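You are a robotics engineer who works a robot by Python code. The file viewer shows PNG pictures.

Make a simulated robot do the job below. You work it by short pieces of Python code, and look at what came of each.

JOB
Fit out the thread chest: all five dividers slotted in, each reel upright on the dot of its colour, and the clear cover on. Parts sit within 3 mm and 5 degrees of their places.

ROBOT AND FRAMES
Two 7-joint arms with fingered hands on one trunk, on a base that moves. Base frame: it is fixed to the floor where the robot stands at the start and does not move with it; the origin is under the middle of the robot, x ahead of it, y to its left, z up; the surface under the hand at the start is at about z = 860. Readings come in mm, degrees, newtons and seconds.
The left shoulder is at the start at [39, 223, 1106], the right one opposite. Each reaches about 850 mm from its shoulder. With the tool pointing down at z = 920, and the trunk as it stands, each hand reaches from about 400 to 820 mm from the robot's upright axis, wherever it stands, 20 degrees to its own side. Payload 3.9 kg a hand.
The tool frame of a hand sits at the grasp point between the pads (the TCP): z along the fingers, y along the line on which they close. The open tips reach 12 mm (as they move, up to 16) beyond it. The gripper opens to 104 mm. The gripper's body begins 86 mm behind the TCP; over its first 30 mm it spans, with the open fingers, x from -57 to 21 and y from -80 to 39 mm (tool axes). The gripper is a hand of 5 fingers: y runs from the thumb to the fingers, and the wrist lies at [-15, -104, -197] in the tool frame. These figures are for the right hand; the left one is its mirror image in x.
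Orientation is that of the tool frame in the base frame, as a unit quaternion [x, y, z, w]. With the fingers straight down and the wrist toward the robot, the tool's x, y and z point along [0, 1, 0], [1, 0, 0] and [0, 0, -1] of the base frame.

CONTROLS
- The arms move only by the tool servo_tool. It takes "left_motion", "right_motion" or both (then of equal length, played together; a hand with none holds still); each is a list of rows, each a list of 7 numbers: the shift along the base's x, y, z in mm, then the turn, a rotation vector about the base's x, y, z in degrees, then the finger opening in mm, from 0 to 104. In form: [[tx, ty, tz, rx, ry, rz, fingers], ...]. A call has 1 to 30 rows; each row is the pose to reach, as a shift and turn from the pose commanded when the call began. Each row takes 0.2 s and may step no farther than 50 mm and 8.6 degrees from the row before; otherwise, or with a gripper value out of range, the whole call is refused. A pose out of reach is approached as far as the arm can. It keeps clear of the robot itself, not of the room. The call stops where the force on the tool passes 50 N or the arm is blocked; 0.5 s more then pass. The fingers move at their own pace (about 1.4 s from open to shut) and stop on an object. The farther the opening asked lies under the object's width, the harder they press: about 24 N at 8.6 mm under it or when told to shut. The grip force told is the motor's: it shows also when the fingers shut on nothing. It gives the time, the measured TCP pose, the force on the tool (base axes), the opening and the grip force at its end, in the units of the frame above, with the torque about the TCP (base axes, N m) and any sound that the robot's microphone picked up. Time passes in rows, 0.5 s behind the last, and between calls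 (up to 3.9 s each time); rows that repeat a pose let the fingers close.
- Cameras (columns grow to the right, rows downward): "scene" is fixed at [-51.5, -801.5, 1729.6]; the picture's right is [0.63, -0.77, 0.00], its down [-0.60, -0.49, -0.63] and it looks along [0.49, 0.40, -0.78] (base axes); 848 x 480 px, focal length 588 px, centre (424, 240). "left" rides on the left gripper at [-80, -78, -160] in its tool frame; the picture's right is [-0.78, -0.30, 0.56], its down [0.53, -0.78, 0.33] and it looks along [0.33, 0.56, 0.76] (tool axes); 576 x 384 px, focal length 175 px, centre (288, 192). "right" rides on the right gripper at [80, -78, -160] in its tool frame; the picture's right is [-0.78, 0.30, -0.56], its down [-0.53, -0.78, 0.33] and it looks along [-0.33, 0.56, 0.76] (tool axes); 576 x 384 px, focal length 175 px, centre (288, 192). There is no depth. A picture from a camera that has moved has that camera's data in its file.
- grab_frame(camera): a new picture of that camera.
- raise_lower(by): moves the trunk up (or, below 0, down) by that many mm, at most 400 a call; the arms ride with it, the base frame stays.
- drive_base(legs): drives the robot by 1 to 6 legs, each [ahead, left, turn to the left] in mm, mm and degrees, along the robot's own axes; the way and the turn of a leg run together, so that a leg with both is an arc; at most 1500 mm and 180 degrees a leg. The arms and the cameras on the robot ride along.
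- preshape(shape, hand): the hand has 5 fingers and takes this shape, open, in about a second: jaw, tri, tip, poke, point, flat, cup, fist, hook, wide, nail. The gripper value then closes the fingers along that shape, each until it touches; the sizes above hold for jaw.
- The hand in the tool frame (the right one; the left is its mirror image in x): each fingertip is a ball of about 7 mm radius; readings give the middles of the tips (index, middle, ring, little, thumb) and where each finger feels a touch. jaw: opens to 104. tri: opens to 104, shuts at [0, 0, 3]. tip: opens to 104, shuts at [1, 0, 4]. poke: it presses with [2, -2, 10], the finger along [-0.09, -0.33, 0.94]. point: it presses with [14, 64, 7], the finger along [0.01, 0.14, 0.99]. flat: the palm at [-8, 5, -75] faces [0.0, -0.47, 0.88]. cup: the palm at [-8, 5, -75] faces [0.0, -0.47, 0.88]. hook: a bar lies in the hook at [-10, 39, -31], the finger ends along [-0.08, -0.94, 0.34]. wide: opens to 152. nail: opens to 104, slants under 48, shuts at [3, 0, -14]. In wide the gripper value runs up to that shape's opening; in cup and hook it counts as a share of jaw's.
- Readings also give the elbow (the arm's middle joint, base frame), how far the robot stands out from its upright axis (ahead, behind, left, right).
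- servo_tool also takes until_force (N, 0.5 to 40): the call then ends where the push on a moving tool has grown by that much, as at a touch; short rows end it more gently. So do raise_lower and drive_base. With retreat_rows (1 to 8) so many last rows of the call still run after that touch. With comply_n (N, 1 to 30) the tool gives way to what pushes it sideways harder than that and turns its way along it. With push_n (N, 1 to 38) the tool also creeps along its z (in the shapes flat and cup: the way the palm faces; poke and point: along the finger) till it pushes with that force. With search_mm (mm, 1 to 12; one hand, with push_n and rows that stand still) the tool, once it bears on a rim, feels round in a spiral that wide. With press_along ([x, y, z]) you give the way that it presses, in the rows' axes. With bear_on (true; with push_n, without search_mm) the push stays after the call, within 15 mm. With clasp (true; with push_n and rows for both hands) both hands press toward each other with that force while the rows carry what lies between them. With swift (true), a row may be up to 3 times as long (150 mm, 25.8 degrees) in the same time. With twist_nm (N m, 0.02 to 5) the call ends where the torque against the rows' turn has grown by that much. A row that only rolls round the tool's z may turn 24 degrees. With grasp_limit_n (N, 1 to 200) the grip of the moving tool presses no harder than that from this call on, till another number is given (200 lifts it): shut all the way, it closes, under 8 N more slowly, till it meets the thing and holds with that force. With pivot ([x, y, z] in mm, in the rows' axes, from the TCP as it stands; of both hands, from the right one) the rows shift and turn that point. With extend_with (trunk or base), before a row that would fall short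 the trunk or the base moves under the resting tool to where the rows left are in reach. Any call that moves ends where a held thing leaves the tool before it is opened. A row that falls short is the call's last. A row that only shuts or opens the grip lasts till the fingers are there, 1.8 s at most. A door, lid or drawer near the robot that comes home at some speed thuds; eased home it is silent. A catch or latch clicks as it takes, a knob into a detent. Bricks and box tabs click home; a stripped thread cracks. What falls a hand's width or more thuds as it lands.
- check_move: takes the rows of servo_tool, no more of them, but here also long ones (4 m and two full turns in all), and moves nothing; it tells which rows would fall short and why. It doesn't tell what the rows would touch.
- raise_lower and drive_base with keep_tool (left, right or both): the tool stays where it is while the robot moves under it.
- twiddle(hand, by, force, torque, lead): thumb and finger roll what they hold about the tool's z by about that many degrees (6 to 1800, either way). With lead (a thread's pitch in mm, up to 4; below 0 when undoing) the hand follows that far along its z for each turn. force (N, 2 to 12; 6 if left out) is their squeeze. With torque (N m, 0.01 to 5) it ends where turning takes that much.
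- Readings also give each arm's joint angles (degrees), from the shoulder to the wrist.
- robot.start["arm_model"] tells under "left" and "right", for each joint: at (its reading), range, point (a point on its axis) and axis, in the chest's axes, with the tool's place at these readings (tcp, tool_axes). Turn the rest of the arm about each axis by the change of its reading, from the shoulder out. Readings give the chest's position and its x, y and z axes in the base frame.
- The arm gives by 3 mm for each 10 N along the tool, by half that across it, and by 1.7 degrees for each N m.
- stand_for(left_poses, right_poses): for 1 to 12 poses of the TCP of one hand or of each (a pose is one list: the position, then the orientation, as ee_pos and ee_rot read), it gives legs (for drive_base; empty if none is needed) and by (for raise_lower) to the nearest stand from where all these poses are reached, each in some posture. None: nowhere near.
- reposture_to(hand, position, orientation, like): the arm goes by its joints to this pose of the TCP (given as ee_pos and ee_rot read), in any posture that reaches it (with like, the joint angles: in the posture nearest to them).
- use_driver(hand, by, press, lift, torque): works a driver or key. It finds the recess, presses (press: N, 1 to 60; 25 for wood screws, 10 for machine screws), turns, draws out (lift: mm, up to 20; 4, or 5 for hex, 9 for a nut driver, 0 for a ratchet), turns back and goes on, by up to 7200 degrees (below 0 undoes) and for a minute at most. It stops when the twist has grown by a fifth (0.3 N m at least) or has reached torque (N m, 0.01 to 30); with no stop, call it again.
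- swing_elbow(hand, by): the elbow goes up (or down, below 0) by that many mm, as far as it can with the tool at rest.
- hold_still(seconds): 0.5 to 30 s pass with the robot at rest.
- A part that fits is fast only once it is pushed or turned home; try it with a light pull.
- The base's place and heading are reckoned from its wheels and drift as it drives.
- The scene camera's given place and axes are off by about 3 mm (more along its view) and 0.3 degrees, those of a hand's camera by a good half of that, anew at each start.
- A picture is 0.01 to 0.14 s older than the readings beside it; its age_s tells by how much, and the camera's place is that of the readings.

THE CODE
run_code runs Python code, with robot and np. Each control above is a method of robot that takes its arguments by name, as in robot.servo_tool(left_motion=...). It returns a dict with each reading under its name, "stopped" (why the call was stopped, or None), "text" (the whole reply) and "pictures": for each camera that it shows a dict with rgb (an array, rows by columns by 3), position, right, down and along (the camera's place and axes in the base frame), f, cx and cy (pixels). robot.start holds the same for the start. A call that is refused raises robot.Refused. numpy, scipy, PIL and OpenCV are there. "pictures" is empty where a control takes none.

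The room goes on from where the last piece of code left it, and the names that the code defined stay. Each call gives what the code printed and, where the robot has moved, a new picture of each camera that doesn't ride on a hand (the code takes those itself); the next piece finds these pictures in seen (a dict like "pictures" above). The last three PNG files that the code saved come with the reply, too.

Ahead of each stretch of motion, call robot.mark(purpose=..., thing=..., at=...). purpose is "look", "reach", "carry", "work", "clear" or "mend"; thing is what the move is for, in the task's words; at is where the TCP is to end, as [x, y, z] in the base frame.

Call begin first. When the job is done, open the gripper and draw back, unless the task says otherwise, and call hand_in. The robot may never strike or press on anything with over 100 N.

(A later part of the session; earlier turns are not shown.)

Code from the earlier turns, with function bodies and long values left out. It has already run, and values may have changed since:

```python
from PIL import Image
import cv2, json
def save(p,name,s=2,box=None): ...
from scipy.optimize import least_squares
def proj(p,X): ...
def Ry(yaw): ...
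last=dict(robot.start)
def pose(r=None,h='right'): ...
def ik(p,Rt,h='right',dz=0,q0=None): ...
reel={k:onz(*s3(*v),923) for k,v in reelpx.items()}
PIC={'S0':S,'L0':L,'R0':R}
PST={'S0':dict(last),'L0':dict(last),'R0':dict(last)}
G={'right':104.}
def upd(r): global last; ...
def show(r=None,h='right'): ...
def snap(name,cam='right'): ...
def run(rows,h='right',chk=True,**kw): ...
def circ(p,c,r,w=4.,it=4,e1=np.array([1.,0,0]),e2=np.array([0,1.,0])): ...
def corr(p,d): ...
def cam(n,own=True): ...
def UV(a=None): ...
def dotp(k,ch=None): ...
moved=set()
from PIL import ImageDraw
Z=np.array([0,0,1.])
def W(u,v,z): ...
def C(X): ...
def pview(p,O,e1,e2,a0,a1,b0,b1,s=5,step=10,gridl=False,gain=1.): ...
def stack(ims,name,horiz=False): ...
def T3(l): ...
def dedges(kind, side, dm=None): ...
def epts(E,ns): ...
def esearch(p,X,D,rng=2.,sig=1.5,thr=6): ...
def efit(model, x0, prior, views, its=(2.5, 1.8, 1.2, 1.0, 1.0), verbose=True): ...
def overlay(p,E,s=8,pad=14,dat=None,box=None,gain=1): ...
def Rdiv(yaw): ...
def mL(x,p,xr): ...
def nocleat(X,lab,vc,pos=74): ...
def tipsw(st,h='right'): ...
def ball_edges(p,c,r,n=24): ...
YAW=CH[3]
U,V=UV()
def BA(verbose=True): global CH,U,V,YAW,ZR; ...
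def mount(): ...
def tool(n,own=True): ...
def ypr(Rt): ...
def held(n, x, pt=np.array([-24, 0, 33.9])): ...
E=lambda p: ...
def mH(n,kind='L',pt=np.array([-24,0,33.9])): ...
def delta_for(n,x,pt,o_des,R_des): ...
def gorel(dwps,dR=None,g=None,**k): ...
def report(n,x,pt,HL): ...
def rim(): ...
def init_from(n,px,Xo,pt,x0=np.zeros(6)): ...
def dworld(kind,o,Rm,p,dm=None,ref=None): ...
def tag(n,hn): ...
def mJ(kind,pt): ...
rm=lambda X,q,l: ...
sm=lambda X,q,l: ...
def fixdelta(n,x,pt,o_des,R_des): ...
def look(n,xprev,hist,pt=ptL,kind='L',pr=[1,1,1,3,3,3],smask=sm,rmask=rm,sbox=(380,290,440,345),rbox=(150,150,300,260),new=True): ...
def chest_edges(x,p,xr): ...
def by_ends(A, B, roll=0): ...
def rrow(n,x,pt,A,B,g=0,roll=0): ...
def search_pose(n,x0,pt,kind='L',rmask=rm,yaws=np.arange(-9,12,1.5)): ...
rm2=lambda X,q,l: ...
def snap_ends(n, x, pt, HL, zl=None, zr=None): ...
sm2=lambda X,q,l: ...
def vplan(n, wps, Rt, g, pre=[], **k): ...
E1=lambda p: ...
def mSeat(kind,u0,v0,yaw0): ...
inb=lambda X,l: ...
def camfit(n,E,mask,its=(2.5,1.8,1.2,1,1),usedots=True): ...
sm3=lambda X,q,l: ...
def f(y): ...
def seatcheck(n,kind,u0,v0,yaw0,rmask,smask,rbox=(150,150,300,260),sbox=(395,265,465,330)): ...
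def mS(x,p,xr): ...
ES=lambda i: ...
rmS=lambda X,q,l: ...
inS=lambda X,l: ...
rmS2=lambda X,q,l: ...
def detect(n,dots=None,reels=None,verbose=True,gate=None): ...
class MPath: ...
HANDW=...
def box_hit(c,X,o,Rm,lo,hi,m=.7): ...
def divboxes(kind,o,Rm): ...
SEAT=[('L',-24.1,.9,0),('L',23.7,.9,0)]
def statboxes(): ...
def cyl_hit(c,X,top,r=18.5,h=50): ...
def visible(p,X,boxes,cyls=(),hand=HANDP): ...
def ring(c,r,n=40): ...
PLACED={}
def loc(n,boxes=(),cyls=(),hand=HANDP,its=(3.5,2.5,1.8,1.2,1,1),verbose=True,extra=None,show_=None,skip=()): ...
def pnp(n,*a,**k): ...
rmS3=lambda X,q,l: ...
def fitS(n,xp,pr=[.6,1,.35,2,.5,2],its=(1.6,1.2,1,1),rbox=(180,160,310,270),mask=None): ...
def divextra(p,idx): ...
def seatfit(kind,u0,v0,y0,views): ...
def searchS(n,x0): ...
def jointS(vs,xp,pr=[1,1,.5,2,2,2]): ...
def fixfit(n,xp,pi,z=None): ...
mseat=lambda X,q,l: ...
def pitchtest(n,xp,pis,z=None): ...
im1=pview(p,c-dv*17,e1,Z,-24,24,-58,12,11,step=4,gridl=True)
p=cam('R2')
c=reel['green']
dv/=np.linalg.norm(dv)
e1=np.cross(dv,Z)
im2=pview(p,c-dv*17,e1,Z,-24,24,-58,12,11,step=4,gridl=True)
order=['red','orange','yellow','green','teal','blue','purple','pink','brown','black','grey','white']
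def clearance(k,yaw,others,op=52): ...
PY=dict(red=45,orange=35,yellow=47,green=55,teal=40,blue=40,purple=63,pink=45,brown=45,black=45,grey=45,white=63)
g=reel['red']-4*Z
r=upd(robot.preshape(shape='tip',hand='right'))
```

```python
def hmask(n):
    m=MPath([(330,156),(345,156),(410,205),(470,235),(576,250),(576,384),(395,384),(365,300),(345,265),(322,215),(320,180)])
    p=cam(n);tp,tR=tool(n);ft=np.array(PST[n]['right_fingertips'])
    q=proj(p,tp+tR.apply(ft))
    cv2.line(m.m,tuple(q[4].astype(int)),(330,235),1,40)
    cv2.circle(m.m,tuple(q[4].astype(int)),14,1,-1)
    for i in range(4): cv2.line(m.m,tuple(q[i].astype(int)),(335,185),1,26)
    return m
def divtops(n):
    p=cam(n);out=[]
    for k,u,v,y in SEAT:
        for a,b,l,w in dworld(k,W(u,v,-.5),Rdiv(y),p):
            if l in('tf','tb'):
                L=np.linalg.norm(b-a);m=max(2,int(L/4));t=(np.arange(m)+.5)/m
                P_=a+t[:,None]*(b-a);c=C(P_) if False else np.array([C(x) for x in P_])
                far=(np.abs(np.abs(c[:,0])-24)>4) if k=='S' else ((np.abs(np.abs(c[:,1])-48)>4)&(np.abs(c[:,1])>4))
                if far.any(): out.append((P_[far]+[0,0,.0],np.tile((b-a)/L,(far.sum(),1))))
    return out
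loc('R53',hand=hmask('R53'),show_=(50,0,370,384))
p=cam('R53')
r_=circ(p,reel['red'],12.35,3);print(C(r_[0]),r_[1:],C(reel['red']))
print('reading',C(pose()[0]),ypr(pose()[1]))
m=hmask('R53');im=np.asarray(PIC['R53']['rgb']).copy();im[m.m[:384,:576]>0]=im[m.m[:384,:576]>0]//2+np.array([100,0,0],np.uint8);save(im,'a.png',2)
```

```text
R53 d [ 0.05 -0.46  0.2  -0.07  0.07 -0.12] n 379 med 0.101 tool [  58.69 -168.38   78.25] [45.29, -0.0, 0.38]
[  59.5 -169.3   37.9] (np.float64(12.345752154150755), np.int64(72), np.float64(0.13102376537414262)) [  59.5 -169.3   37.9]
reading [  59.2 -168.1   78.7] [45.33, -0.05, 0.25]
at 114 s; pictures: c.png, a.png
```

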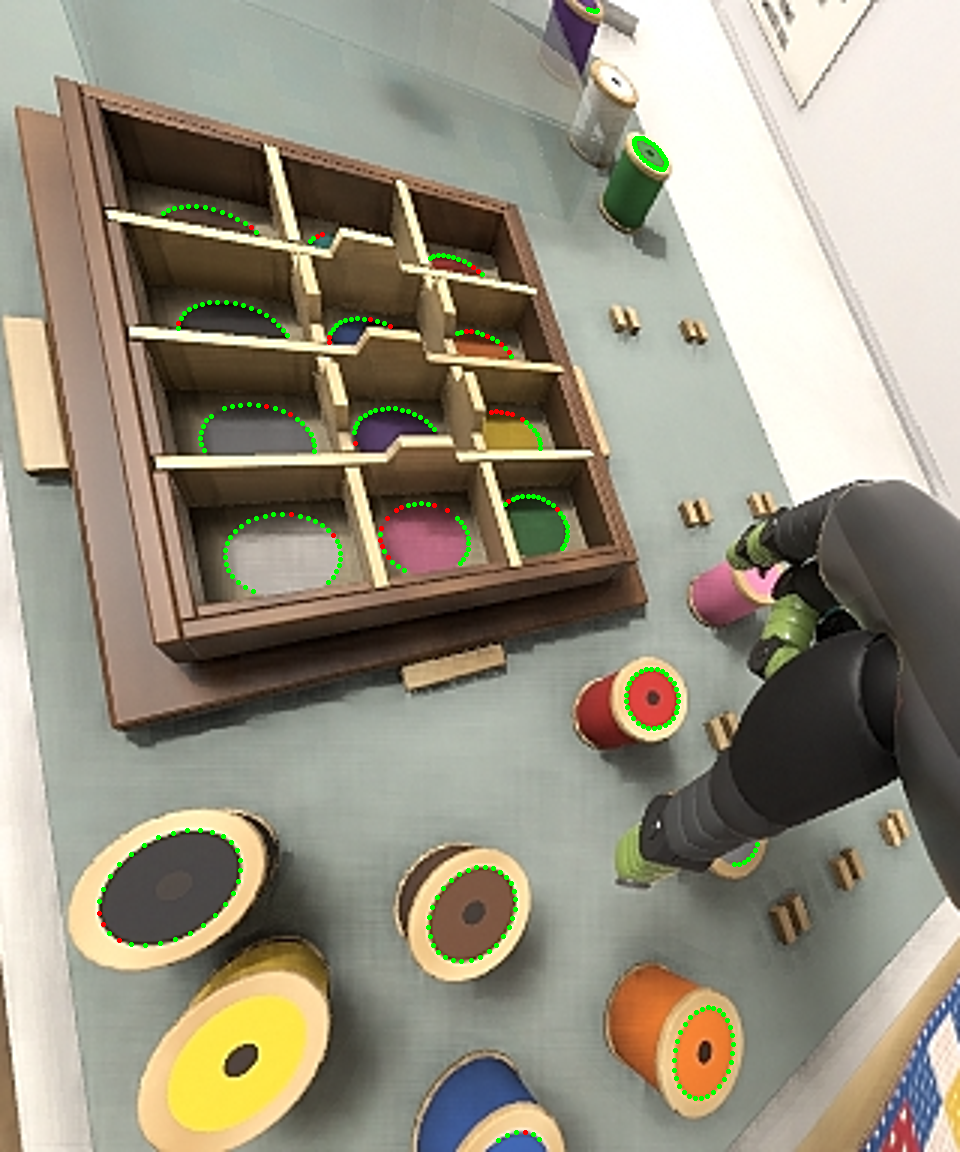

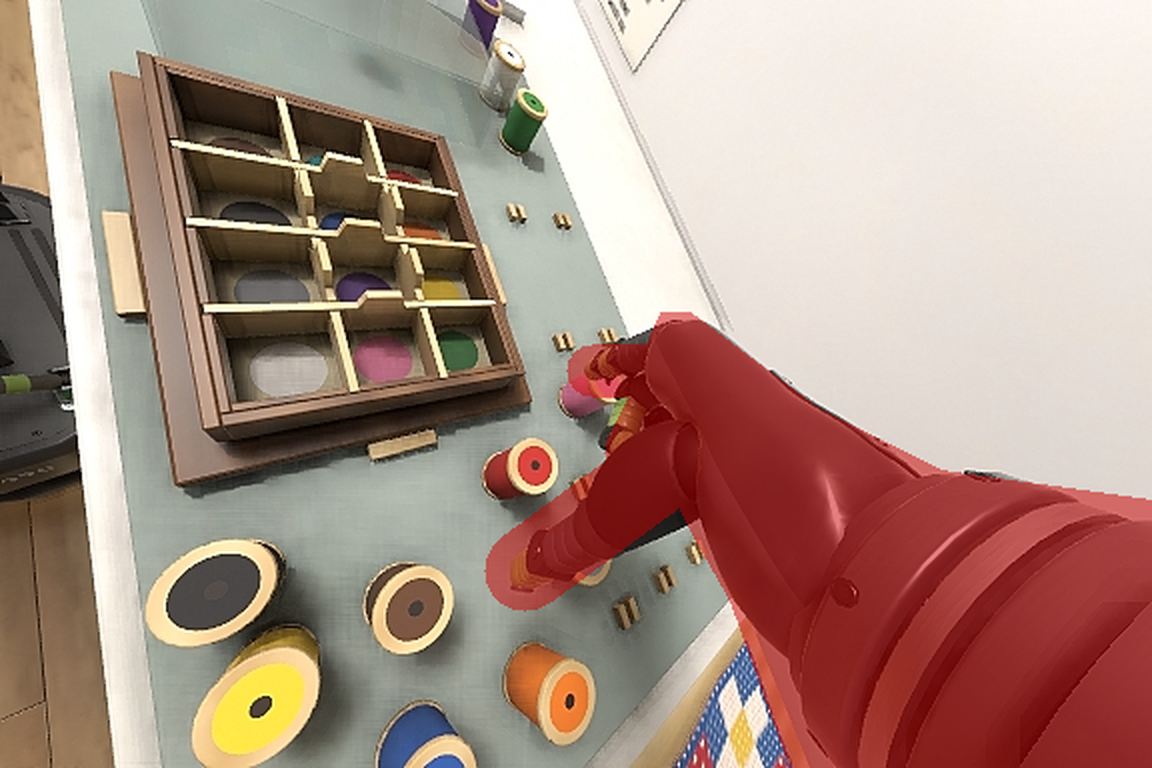

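```python
seenw=set()
for k,v in PST.items():
    if k[0]=='R':
        w=v['right_gripper_width'];key=(v['right_shape'],round(w/3))
        if key not in seenw:
            seenw.add(key);print(k,v['right_shape'],w,v['right_fingertips'][0],v['right_fingertips'][4])
```

```text
R0 jaw 103.7 [6.2, 57.9, 3.0] [0.3, -59.5, 2.1]
R1 tri 46.7 [8.2, 31.1, 4.1] [-0.1, -30.0, 3.6]
R2 tri 23.6 [8.2, 19.4, 3.4] [0.5, -20.2, 3.1]
R3 tri 0.0 [7.2, 5.8, 2.8] [-0.4, -6.7, 2.1]
R15 tri 22.1 [8.8, 19.3, 4.4] [0.4, -19.9, 2.9]
R34 tri 5.3 [9.3, 5.4, 4.3] [0.3, -13.5, 3.1]
R43 tri 12.7 [8.6, 13.5, 4.2] [0.4, -13.4, 2.5]
R46 tri 2.3 [8.2, 7.0, 3.8] [0.4, -8.2, 2.9]
R52 tri 15.3 [8.8, 14.0, 3.8] [0.2, -15.7, 3.3]
R53 tip 97.3 [1.0, 58.4, 2.5] [-0.1, -59.7, 1.9]
at 114 s; pictures: none, as the robot has not moved
```

```python
PIN=np.array([.6,-.4,0.])
def gpose(k,yaw=None):
    Rt=Ry(YAW+(PY[k] if yaw is None else yaw));return reel[k]-[0,0,4]-Rt.apply(PIN),Rt
P_,Rt=gpose('red')
robot.mark(purpose='reach',thing='red reel',at=P_.round(1).tolist())
rows=vplan('R53',[P_],Rt,48,vmax=14,gspan=(0,.7))
print(rows.round(1))
r=run(rows);print(last['right_fingertips'])
snap('R54');loc('R54',hand=hmask('R54'))
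r_=circ(cam('R54'),reel['red'],12.35,3);tp,tR=tool('R54');print('reel in tool',tR.inv().apply(r_[0]-tp),r_[1:])
save(PIC['R54'],'a.png',5,(190,130,400,300))
```

```text
[[  0.1  -0.1  -4.7  -0.    0.   -0.   95.5]
 [  0.5  -0.5 -16.3  -0.1   0.   -0.1  74.7]
 [  0.8  -0.9 -28.1  -0.2   0.   -0.2  53.3]
 [  1.2  -1.2 -39.6  -0.3   0.1  -0.3  48. ]
 [  1.3  -1.4 -44.4  -0.4   0.1  -0.3  48. ]]
t=115.3 stop=None p=[ 376.  -593.4  917.7] yaw=32.87 tilt=(-0.16,-0.30) F=[-0.8, -1.1, -0.4] T=[-0.01, 0.0, 0.0] w=48.7 gf=2.1 q=[40.0, 102.8, -45.5, 80.7, 134.6, -60.4, -62.5]
   | right joints allow a turn about the tool's z of: [70.0, -50.0]
[[0.6, 27.1, 3.9], [-9.2, -3.8, -48.4], [-24.6, -6.6, -57.2], [-35.8, -7.6, -63.1], [0.6, -34.0, 3.4]]
R54 d [-0.04 -0.56  0.75 -0.    0.04 -0.08] n 289 med 0.103 tool [  61.01 -170.06   32.86] [44.78, 0.07, -0.3]
reel in tool [ 1.6 -0.5 -5. ] (np.float64(12.379185265783107), np.int64(72), np.float64(0.10865307510066557))
at 115 s; pictures: scene, a.png
```

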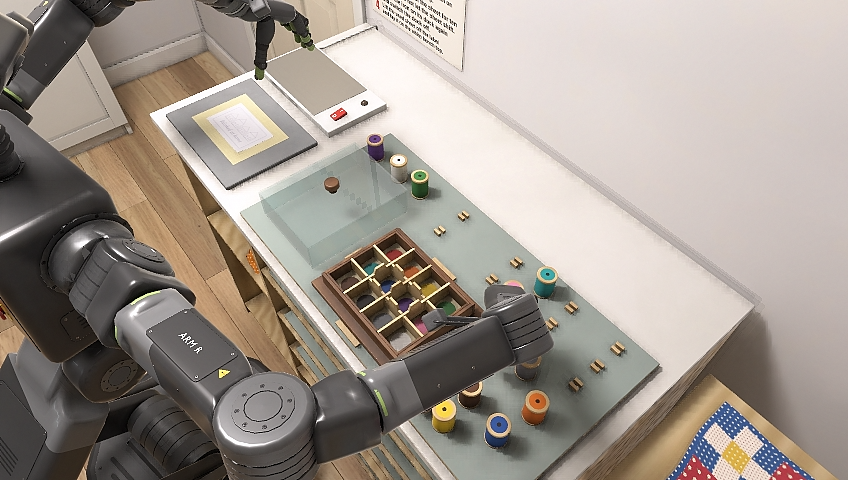

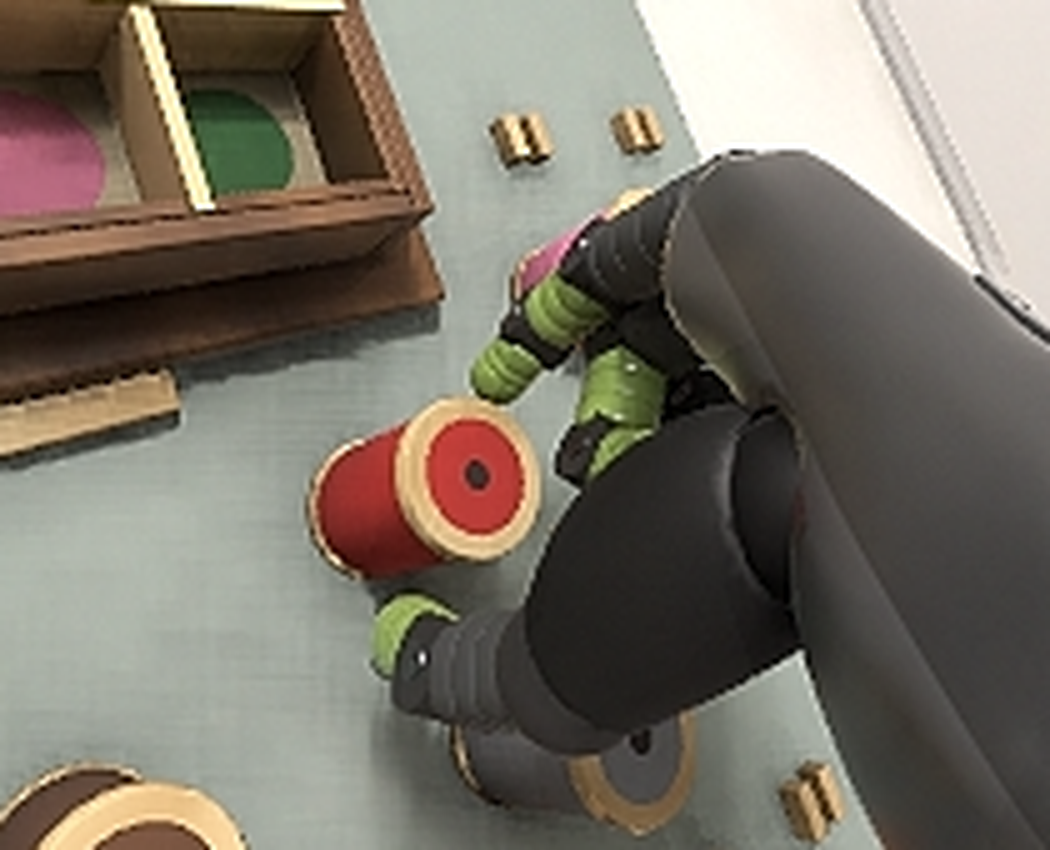

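```python
d=tR.apply([.9,0,0])+[0,0,.6]
rows=[[*d,0,0,0,46],[*d,0,0,0,0],[*d,0,0,0,0],[*d,0,0,0,0]]
r=run(rows,grasp_limit_n=7);print(last['right_fingertips'])
snap('R55');loc('R55',hand=hmask('R55'),skip=('red',))
def reelmodel(top,ax,p,body=True):
    ax=ax/np.linalg.norm(ax);e1=np.cross(ax,[0,1,0.]);e1/=np.linalg.norm(e1);e2=np.cross(ax,e1)
    c=np.array(p['position']);E=[]
    def rg(cen,r,lab,w,n=36,sel=None):
        an=np.linspace(0,2*np.pi,n+1)
        for a,b in zip(an[:-1],an[1:]):
            m=np.cos((a+b)/2)*e1+np.sin((a+b)/2)*e2
            if sel is None or sel(m):E.append((cen+r*(np.cos(a)*e1+np.sin(a)*e2)*1.002,cen+r*(np.cos(b)*e1+np.sin(b)*e2)*1.002,lab,w))
    return rg,E,e1,e2
save(PIC['R55'],'a.png',5,(190,130,400,300))
```

```text
t=117.4 stop=None p=[ 374.6 -592.9  918.2] yaw=32.87 tilt=(-0.16,-0.30) F=[1.2, -0.5, 0.1] T=[-0.03, 0.0, 0.02] w=30.5 gf=7.1 q=[40.1, 103.2, -45.8, 81.1, 134.9, -60.2, -62.5]
   | right_mean force: [-0.01, 0.06, -0.22]
   | right_touch: [[1.0, 16.4, 3.8], -, -, -, [-1.0, -18.6, 3.1]]
   | right joints allow a turn about the tool's z of: [70.0, -50.0]
[[-0.4, 21.6, 3.8], [-8.4, -3.6, -56.3], [-24.6, -6.5, -62.7], [-35.9, -7.3, -68.6], [0.0, -22.9, 3.4]]
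R55 d [ 0.72 -0.73  0.27 -0.15  0.06 -0.17] n 282 med 0.101 tool [  59.62 -169.32   33.46] [44.79, 0.04, -0.3]
at 117 s; pictures: scene, a.png
```

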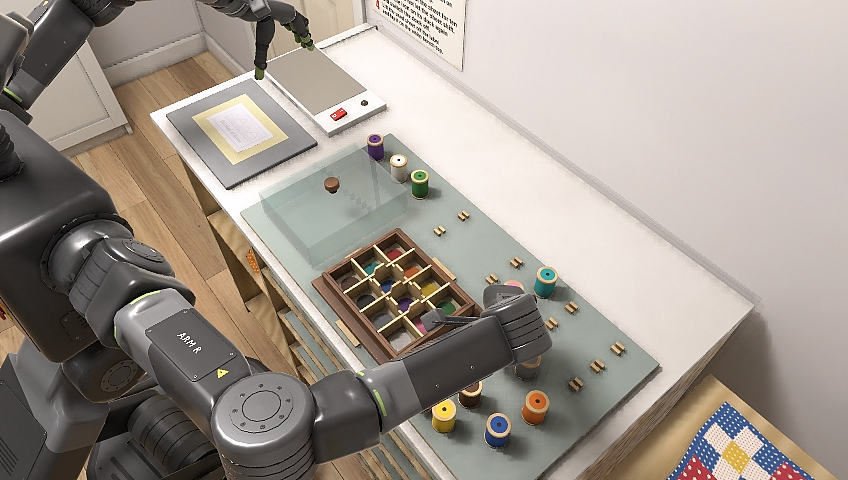

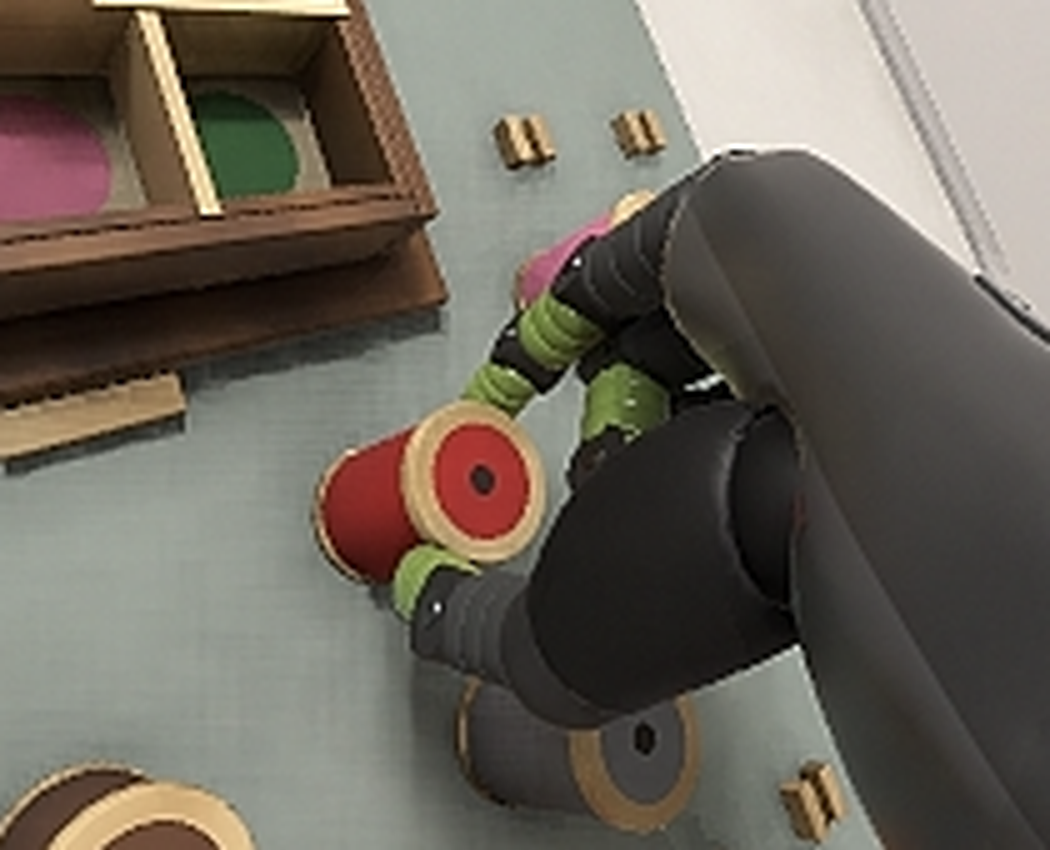

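```python
def rpts(x,c,spec=None):
    # x: top centre (3), lean of the axis toward U and V in degrees ; c camera place
    top=x[:3];ax=Z+np.radians(x[3])*U+np.radians(x[4])*V;ax/=np.linalg.norm(ax)
    e1=U-(U@ax)*ax;e1/=np.linalg.norm(e1);e2=np.cross(ax,e1)
    d=c-top;a0=np.arctan2(d@e2,d@e1);dist=np.hypot(d@e1,d@e2)
    X=[];D=[];L=[]
    def rg(h,r,an,lab):
        m=np.cos(an)[:,None]*e1+np.sin(an)[:,None]*e2;X.append(top-h*ax+r*m);D.append(np.cross(ax,m));L.extend([lab]*len(an))
    rg(-.1,12.35,np.linspace(0,2*np.pi,36,endpoint=False),'lab')
    rg(0,RF,a0+np.pi+np.radians(np.linspace(-85,85,20)),'top')
    rg(4,RF,a0+np.radians(np.linspace(-70,70,14)),'und')
    rg(50,RF,a0+np.radians(np.linspace(-75,75,20)),'bot')
    for s in(-1,1):
        a=a0+s*np.arccos(min(RB/dist,1));m=np.cos(a)*e1+np.sin(a)*e2;hs=np.linspace(16,44,12)
        X.append(top-hs[:,None]*ax+RB*m);D.append(np.tile(ax,(len(hs),1)));L.extend(['side']*len(hs))
    return np.concatenate(X),np.concatenate(D),np.array(L)
RF,RB=17.3,16.
def tmask(n,pad=9):
    m=MPath([(300,215),(330,210),(345,265),(320,275),(296,262)])
    p=cam(n);tp,tR=tool(n);ft=np.array(PST[n]['right_fingertips'])
    q=proj(p,tp+tR.apply(ft))
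    cv2.line(m.m,tuple(np.round(q[4]).astype(int)),tuple(np.round(q[4]+[30,8]).astype(int)),1,2*pad)
    return m
def rfit(n,top0,lean0=(0,0),pri=(2,2,.7,4,4),its=(3,2,1.5,1,1),boxes=(),cyls=(),mask=True,nolab=(),verbose=True):
    p=cam(n);c=np.array(p['position']);x=np.r_[top0,lean0];xp=x.copy();pri=np.array(pri,float)
    mk=tmask(n) if mask is True else mask
    for rg in its:
        X,D,L=rpts(x,c);q,nn,ok=esearch(p,X,D,rg,rg*.7,thr=7);ok&=visible(p,X,list(boxes),cyls,mk)&~np.isin(L,nolab)
        f=lambda x:np.r_[((proj(p,rpts(x,c)[0])-q)*nn).sum(1)[ok]/.25,(x-xp)/pri]
        s=least_squares(f,x,loss='cauchy',f_scale=1.2 if rg<2 else 3);x=s.x
    res=s.fun[:-5]*.25;sd=np.sqrt(np.diag(np.linalg.inv(s.jac.T@s.jac)))
    tp,tR=tool(n);ax=Z+np.radians(x[3])*U+np.radians(x[4])*V
    if verbose:
        with np.printoptions(precision=2):print(n,'top',C(x[:3]),'lean',x[3:],'sd',sd,'in tool',tR.inv().apply(x[:3]-tp),'n',{l:(int((L[ok]==l).sum()),round(float(np.median(res[L[ok]==l])),2)) for l in set(L[ok])},'med',np.median(np.abs(res)).round(2))
    Q=proj(p,rpts(x,c)[0]);box=(int(Q[:,0].min()-25),int(Q[:,1].min()-20),int(Q[:,0].max()+25),int(Q[:,1].max()+20));s_=9
    im=Image.fromarray(np.asarray(p['rgb']).astype(np.uint8)).crop(box);im=im.resize((im.width*s_,im.height*s_),Image.BICUBIC);dr=ImageDraw.Draw(im)
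    for (a,b),o in zip((Q-box[:2])*s_,ok):dr.ellipse([a-2,b-2,a+2,b+2],fill=(0,255,0) if o else(0,0,255))
    return x,im
x,im=rfit('R54',reel['red']);x,im2=rfit('R55',reel['red']);stack([im,im2],'a.png',True)
```

```text
R54 top [  59.56 -169.25   37.51] lean [ 0.15 -0.1 ] sd [0.24 0.08 0.38 0.19 0.19] in tool [ 1.58 -0.47 -4.65] n {np.str_('lab'): (36, -0.01), np.str_('side'): (24, 0.0), np.str_('top'): (20, 0.2), np.str_('bot'): (20, 0.15), np.str_('und'): (12, 0.01)} med 0.15
R55 top [  60.84 -169.93   35.79] lean [-1.39 -0.93] sd [0.33 0.1  0.5  0.22 0.19] in tool [-1.3   0.42 -2.33] n {np.str_('lab'): (36, -0.02), np.str_('side'): (12, -0.02), np.str_('top'): (16, 0.18), np.str_('bot'): (19, 0.03), np.str_('und'): (10, -0.07)} med 0.13
at 117 s; pictures: a.png
```

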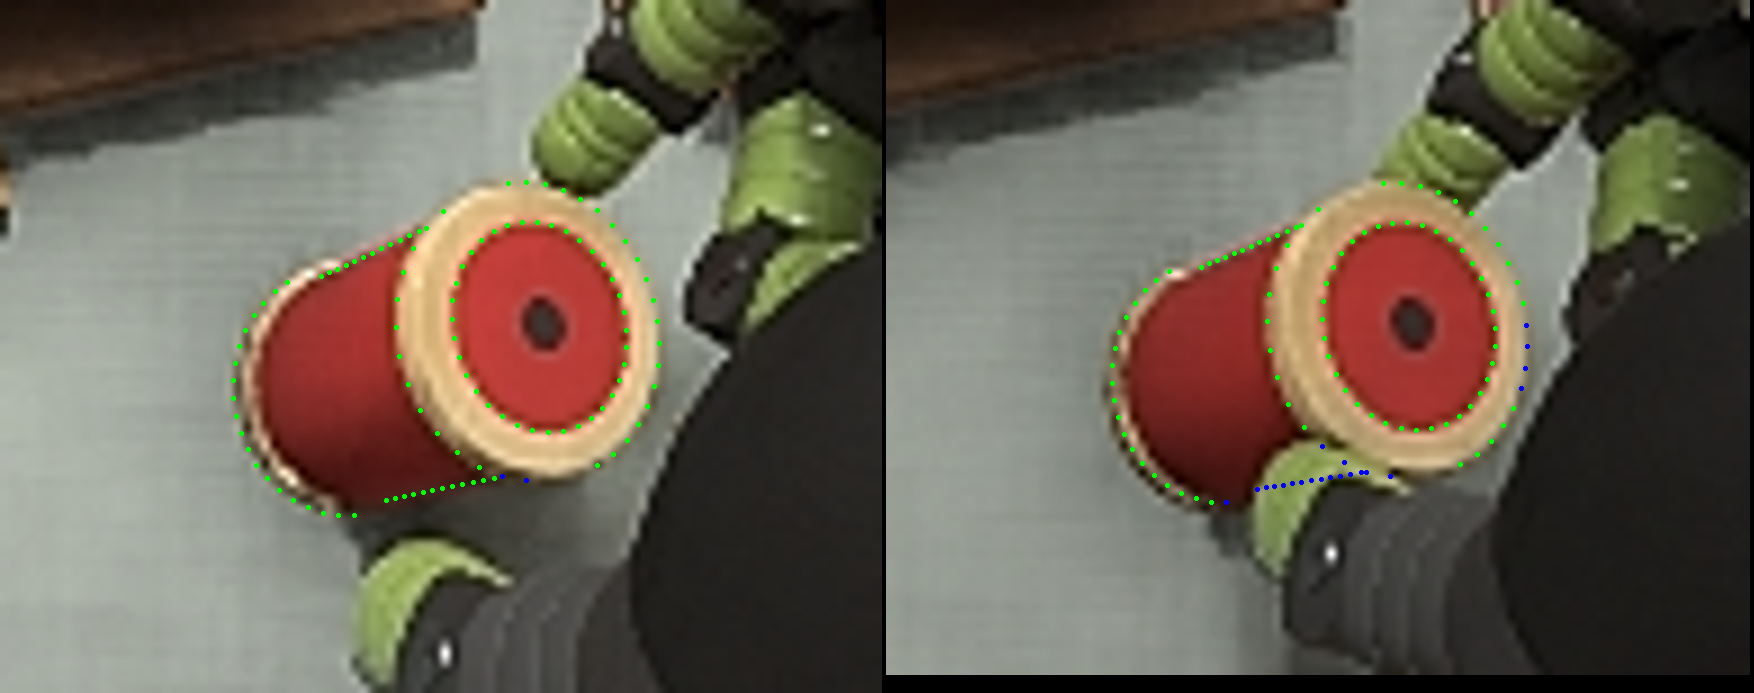

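```python
x,im2=rfit('R55',reel['red'],pri=(2,2,.1,4,4))
tp,tR=tool('R55');INH=tR.inv().apply(x[:3]-tp);moved.add('red')
Rt=Ry(YAW+45);c0=C(tp)
T=dotp('red')+[0,0,50+33]-Rt.apply(INH)
robot.mark(purpose='carry',thing='red reel',at=(T-[0,0,33.5]).round(1).tolist())
rows=vplan('R55',[W(c0[0],c0[1],102),T+[0,0,22],T],Rt,0,vmax=36,blend=32)
print(len(rows))
r=run(rows);print(last['right_fingertips'])
snap('R56');tp,tR=tool('R56');top=tp+tR.apply(INH)
loc('R56',hand=hmask('R56'),cyls=[top],extra=divtops('R56'),show_=(50,0,370,384))
tp,tR=tool('R56');top=tp+tR.apply(INH)
x,im=rfit('R56',top,pri=(2,2,.1,4,4));im.save('a.png')
```

```text
R55 top [  59.46 -169.88   37.83] lean [ 0.22 -0.3 ] sd [0.1  0.07 0.11 0.18 0.18] in tool [-0.3  -0.53 -4.37] n {np.str_('lab'): (36, -0.01), np.str_('side'): (12, 0.1), np.str_('top'): (16, 0.35), np.str_('bot'): (20, 0.1), np.str_('und'): (10, 0.04)} med 0.1
12
t=120.1 stop=None p=[ 413.6 -352.8  964.2] yaw=33.38 tilt=(-0.16,-0.05) F=[0.2, -0.8, 0.1] T=[-0.03, 0.01, -0.04] w=30.5 gf=6.9 q=[7.6, 109.1, -3.0, 117.9, 112.9, -43.7, -10.9]
   | right_touch: [[1.1, 17.2, 3.2], -, -, -, [-1.0, -18.1, 2.8]]
   | right joints allow a turn about the tool's z of: [20.0, -170.0]
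[[-0.4, 21.6, 3.8], [-9.0, -1.9, -59.0], [-25.3, -4.3, -66.0], [-36.3, -5.2, -70.9], [0.0, -22.9, 3.4]]
R56 d [-2.23 -0.33 -1.46 -0.07  0.15 -0.11] n 519 med 0.103 tool [47.44 72.65 79.44] [45.22, 0.17, -0.17]
R56 top [47.41 72.   83.77] lean [-0.54 -0.2 ] sd [0.1  0.07 0.11 0.26 0.18] in tool [-0.45 -0.48 -4.33] n {np.str_('lab'): (36, 0.0), np.str_('side'): (12, 0.4), np.str_('top'): (16, 0.36), np.str_('bot'): (20, -0.01), np.str_('und'): (10, -0.01)} med 0.18
at 120 s; pictures: scene, c.png, a.png
```

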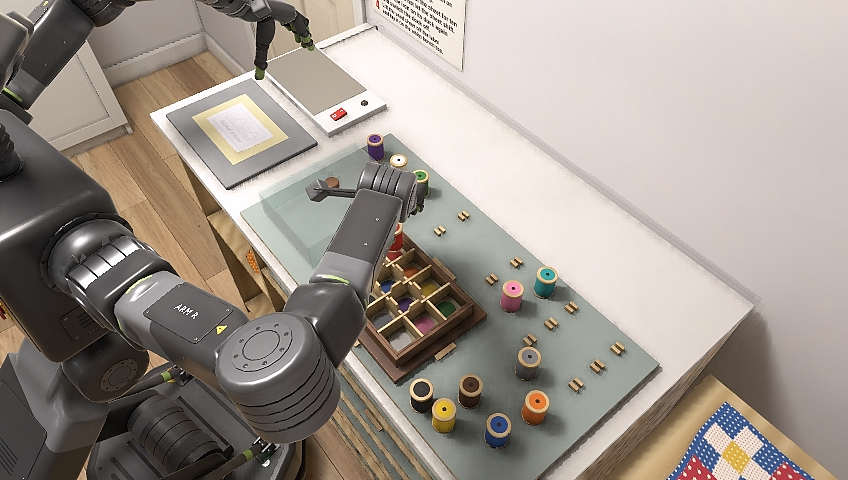

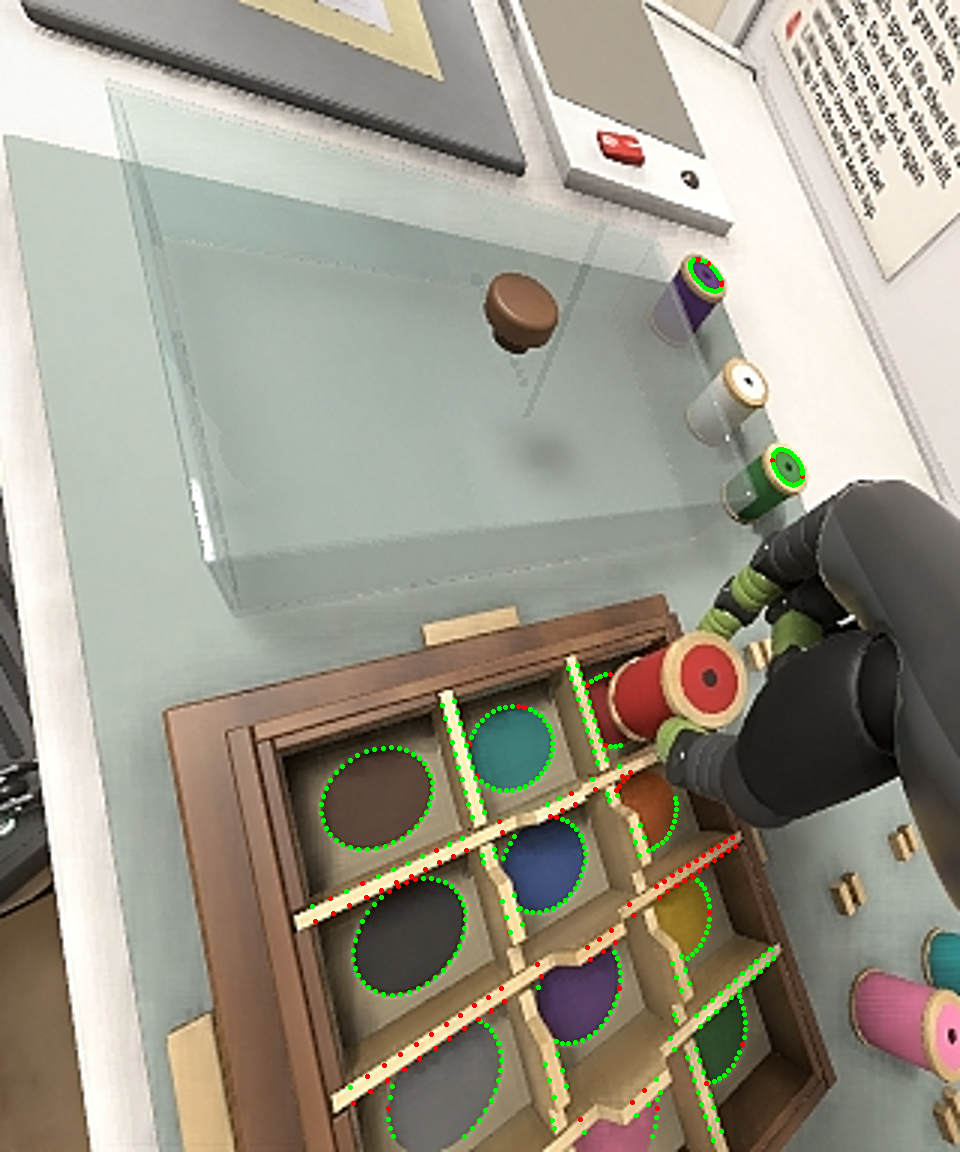

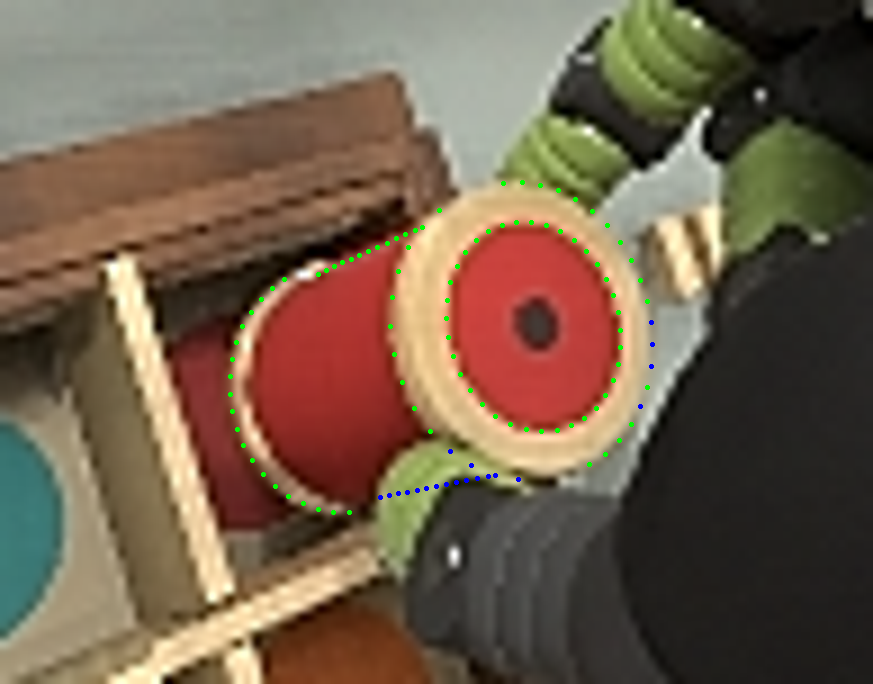

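```python
def setdown(k,n,x,over=1.6,uf=2.5):
    ax=Z+np.radians(x[3])*U+np.radians(x[4])*V;bot=x[:3]-50*ax
    d=dotp(k)-bot;h=-d[2];print('shift',C(dotp(k))-C(bot))
    zs=list(np.linspace(0,h-3.5,max(2,int(np.ceil((h-3.5)/5))+1))[1:])+[h-1.6,h-.3,h+.7,h+over]
    rows=[[d[0]*min(1,(i+1)/3),d[1]*min(1,(i+1)/3),-z,0,0,0,0] for i,z in enumerate(zs)]
    return run(rows,until_force=uf)
r=setdown('red','R56',x)
snap('R57');tp,tR=tool('R57');top=tp+tR.apply(INH)
loc('R57',hand=hmask('R57'),cyls=[top],extra=divtops('R57'))
tp,tR=tool('R57');top=tp+tR.apply(INH)
x,im=rfit('R57',W(48,72,50.2),pri=(2,2,.1,4,4),boxes=statboxes());im.save('a.png')
```

```text
shift [  0.1  -0.2 -33.8]
t=122.6 stop=None p=[ 413.7 -354.7  931.5] yaw=33.38 tilt=(0.05,-0.16) F=[0.6, 0.4, 1.4] T=[-0.03, 0.02, 0.01] w=32.4 gf=6.6 q=[3.8, 107.8, -5.2, 118.8, 108.5, -38.6, -10.2]
   | right_touch: [[-0.1, 15.6, 2.5], -, -, -, [0.2, -17.7, 3.0]]
   | right joints allow a turn about the tool's z of: [10.0, -180.0]
R57 d [-0.98 -0.3   0.79 -0.02  0.17 -0.02] n 432 med 0.113 tool [47.69 72.57 44.85] [45.2, 0.29, -0.15]
R57 top [46.53 71.83 50.19] lean [-0.25 -1.49] sd [0.1  0.07 0.1  0.57 0.26] in tool [ 0.27 -1.33 -5.34] n {np.str_('lab'): (36, -0.01), np.str_('side'): (12, 0.06), np.str_('top'): (15, 0.2), np.str_('bot'): (2, 0.79), np.str_('und'): (10, -0.0)} med 0.11
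at 123 s; pictures: scene, a.png
```

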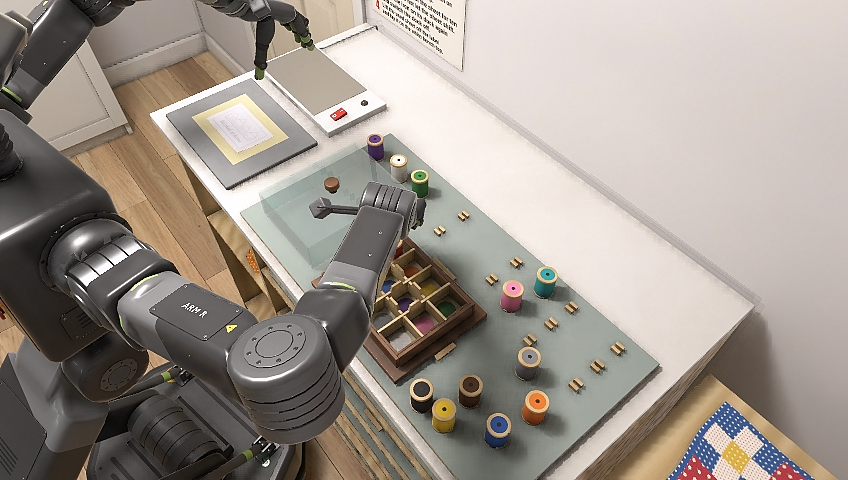

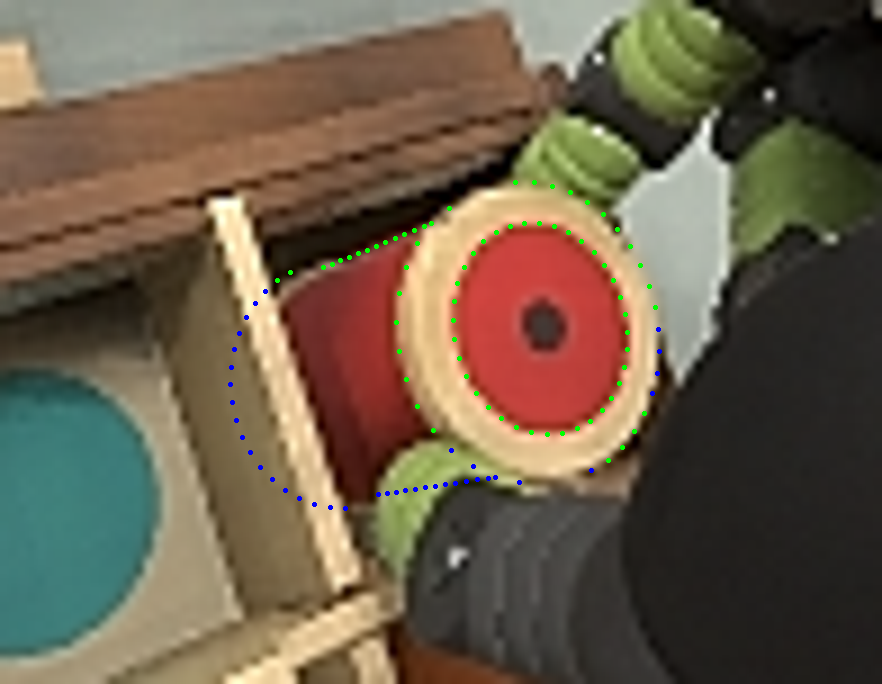

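```python
NP=[57]
def look(held=None,**k):
    NP[0]+=1;n='R%d'%NP[0];snap(n)
    cy=[]
    if held is not None:
        tp,tR=tool(n);cy=[tp+tR.apply(held)]
    loc(n,hand=hmask(n),cyls=cy,extra=divtops(n),**k);return n
def release(k):
    robot.mark(purpose='clear',thing=k+' reel',at=pose()[0].round(1).tolist())
    run([[0,0,0,0,0,0,46]])
    PLACED[k]=dotp(k)+[0,0,50.1]
    n=look(skip=(k,))
    x,im=rfit(n,PLACED[k],pri=(2,2,.1,.3,.3),boxes=statboxes(),cyls=[c for j,c in PLACED.items() if j!=k]);PLACED[k]=x[:3]
    print(k,'off dot',(C(x[:3])-C(dotp(k)))[:2]);return n,im
def reach(k,n,via=None,zc=82,g=52):
    P_,Rt=gpose(k);tp,tR=tool(n);c0=C(tp);c1=C(P_)
    robot.mark(purpose='reach',thing=k+' reel',at=P_.round(1).tolist())
    wps=[W(c0[0],c0[1],zc)]+[W(*v) for v in (via or [])]+[W(c1[0],c1[1],zc-4),P_]
    rows=vplan(n,wps,Rt,g,vmax=40,blend=22,rspan=(.1,.85),gspan=(.15,.6));print(len(rows),'rows')
    run(rows);n=look(skip=(k,))
    x,im=rfit(n,reel[k],pri=(2,2,.1,.3,.3));return n,x,im
n,im=release('red')
n,x,im2=reach('orange',n);print(last['right_fingertips'])
stack([im,im2],'a.png',True);save(PIC[n],'b.png',2)
```

```text
t=124.1 stop=None p=[ 413.5 -354.7  931. ] yaw=33.38 tilt=(0.05,-0.16) F=[0.2, 0.0, -0.1] T=[0.03, -0.01, 0.02] w=45.7 gf=0.0 q=[3.8, 107.8, -5.3, 118.8, 108.5, -38.6, -10.2]
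   | right_mean force: [0.08, 0.1, 0.48]
   | right joints allow a turn about the tool's z of: [10.0, -180.0]
R58 d [-1.2  -0.47  0.78 -0.02  0.21 -0.03] n 430 med 0.116 tool [47.47 72.63 44.31] [45.2, 0.3, -0.16]
R58 top [46.48 71.89 50.12] lean [ 1.54 -0.24] sd [0.1  0.06 0.1  0.49 0.24] in tool [ 0.15 -1.22 -5.82] n {np.str_('lab'): (36, -0.01), np.str_('side'): (23, 0.1), np.str_('top'): (15, 0.1), np.str_('bot'): (1, 0.5), np.str_('und'): (14, -0.0)} med 0.11
red off dot [-1.5 -0.1]
15 rows
t=127.5 stop=None p=[ 326.5 -706.6  918.1] yaw=22.75 tilt=(-0.25,0.03) F=[0.3, 0.5, -0.1] T=[0.07, 0.0, 0.01] w=51.2 gf=0.1 q=[44.2, 101.2, -52.0, 58.2, 139.5, -69.1, -71.9]
   | right joints allow a turn about the tool's z of: [90.0, -30.0]
R59 d [ 0.93 -0.1  -0.35 -0.22  0.03 -0.16] n 318 med 0.102 tool [  35.49 -290.74   33.31] [34.65, -0.29, -0.07]
R59 top [  34.71 -290.82   37.84] lean [ 0.15 -0.08] sd [0.09 0.07 0.1  0.16 0.16] in tool [ 0.38 -0.71 -4.53] n {np.str_('lab'): (36, -0.01), np.str_('side'): (23, 0.16), np.str_('top'): (20, 0.3), np.str_('bot'): (19, 0.02), np.str_('und'): (13, 0.1)} med 0.18
[[-0.1, 32.6, 4.1], [-8.3, -4.3, -47.3], [-24.9, -7.2, -54.9], [-36.2, -8.7, -62.3], [0.0, -33.8, 3.2]]
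at 128 s; pictures: scene, a.png, b.png
```

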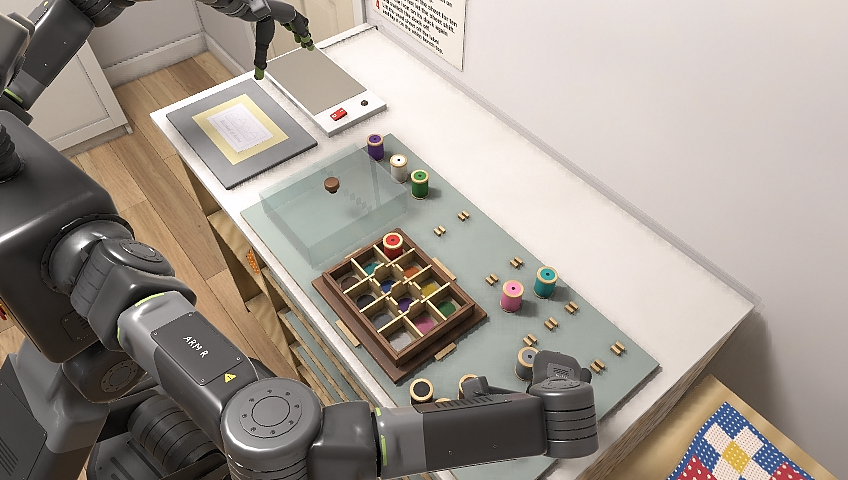

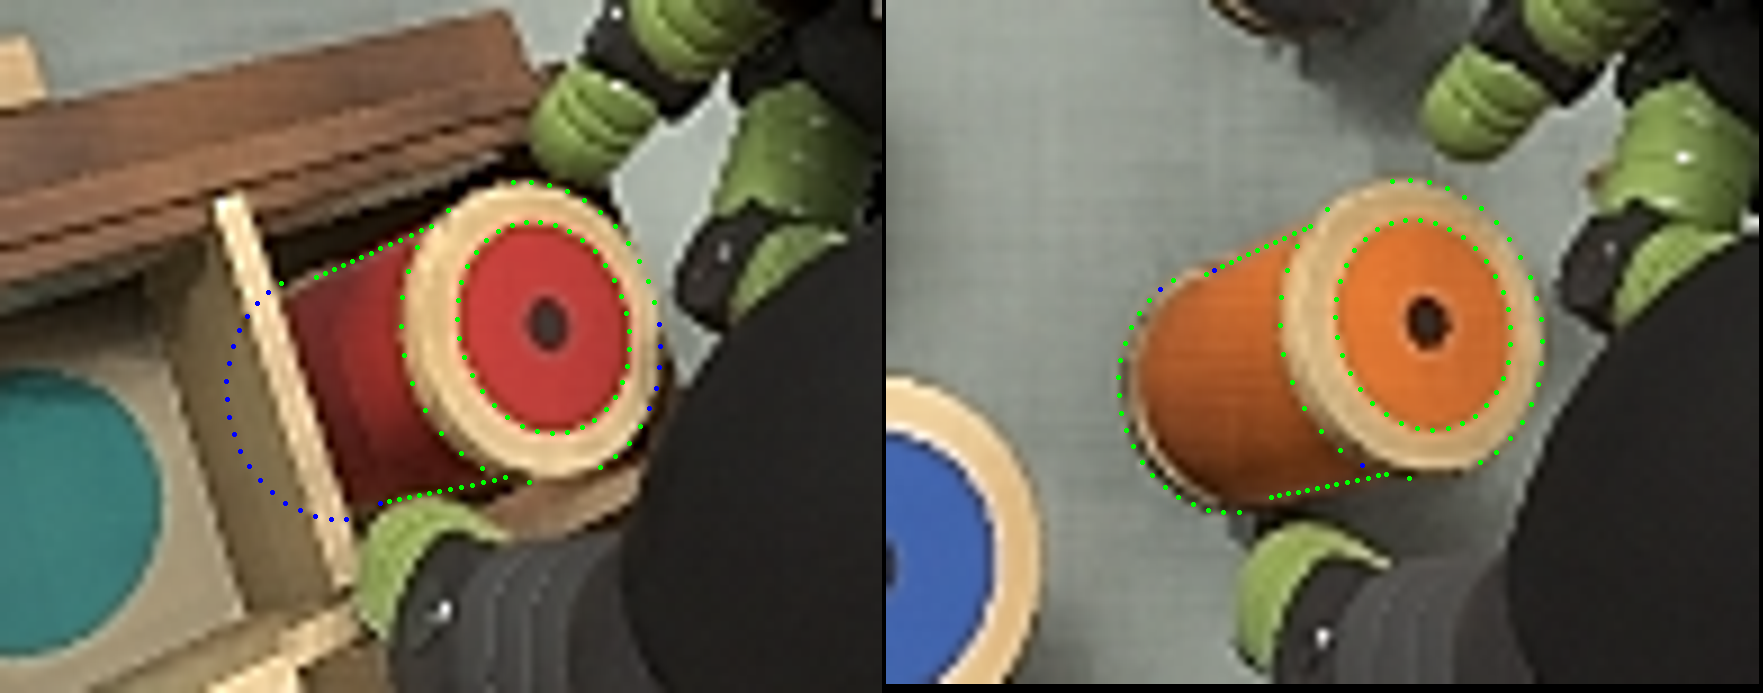

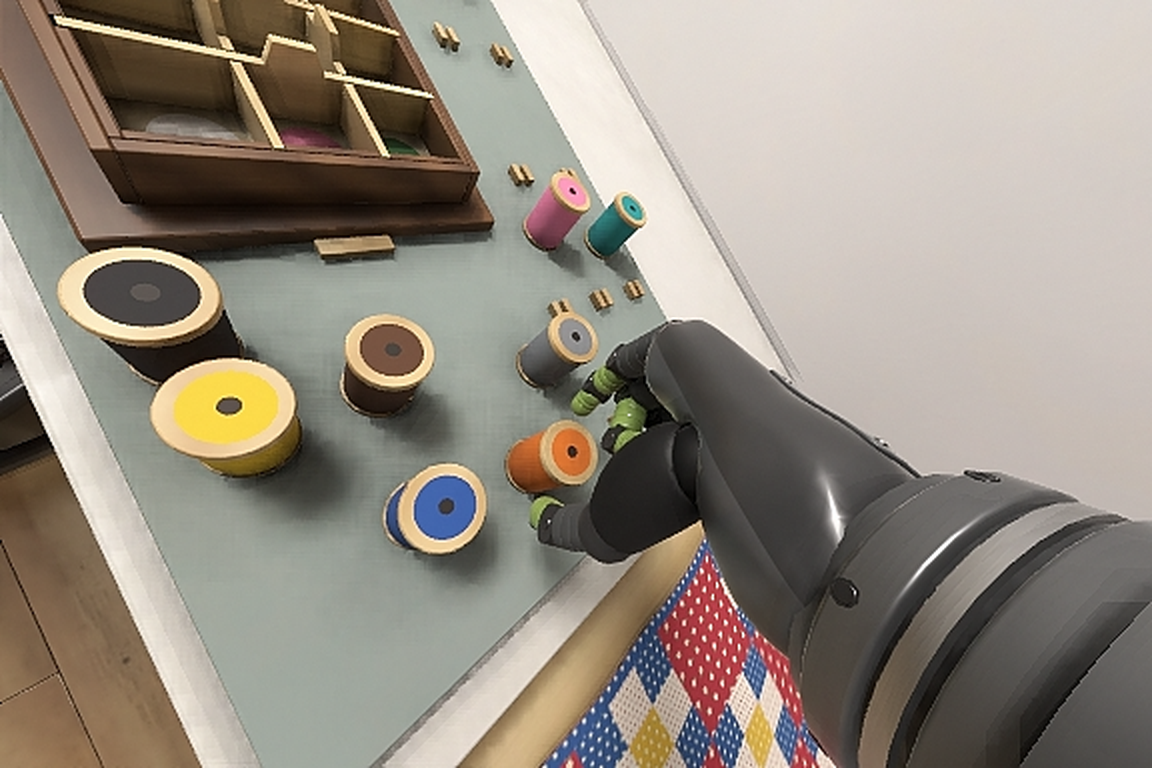

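```python
snap('S59','scene')
def labtri(views,c0,r=12.35):
    # triangulate a label's middle from several pictures
    rays=[]
    for n in views:
        p=cam(n);o=circ(p,c0,r,2.5)
        if o is None: print(n,'no fit');continue
        c=np.array(p['position']);d=o[0]-c;rays.append((c,d/np.linalg.norm(d)));print(n,C(o[0]),round(o[1],2),o[2])
    A=sum(np.eye(3)-np.outer(d,d) for c,d in rays);b=sum((np.eye(3)-np.outer(d,d))@c for c,d in rays)
    X=np.linalg.solve(A,b);print('tri',C(X),[round(float(np.linalg.norm(np.cross(X-c,d))),2) for c,d in rays]);return X
X=labtri(['S59','R58'],PLACED['red'])
for k in ['green','purple','teal']:
    o=circ(cam('S59'),reel[k],12.35,2.5);print(k,C(o[0])-C(reel[k]),o[1:])
```

```text
S59 [47.  71.4 50.1] 12.24 72
R58 [46.6 71.9 50.1] 12.31 72
tri [47.3 71.9 49.4] [0.08, 0.08]
green [-0. -0.  0.] (np.float64(12.17482400254296), np.int64(72), np.float64(0.2514774409490661))
purple [0. 0. 0.] (np.float64(12.421338254455952), np.int64(72), np.float64(0.18515116470802973))
teal [ 0. -0.  0.] (np.float64(12.197014714062638), np.int64(72), np.float64(0.20247846895571264))
at 128 s; pictures: none, as the robot has not moved
```

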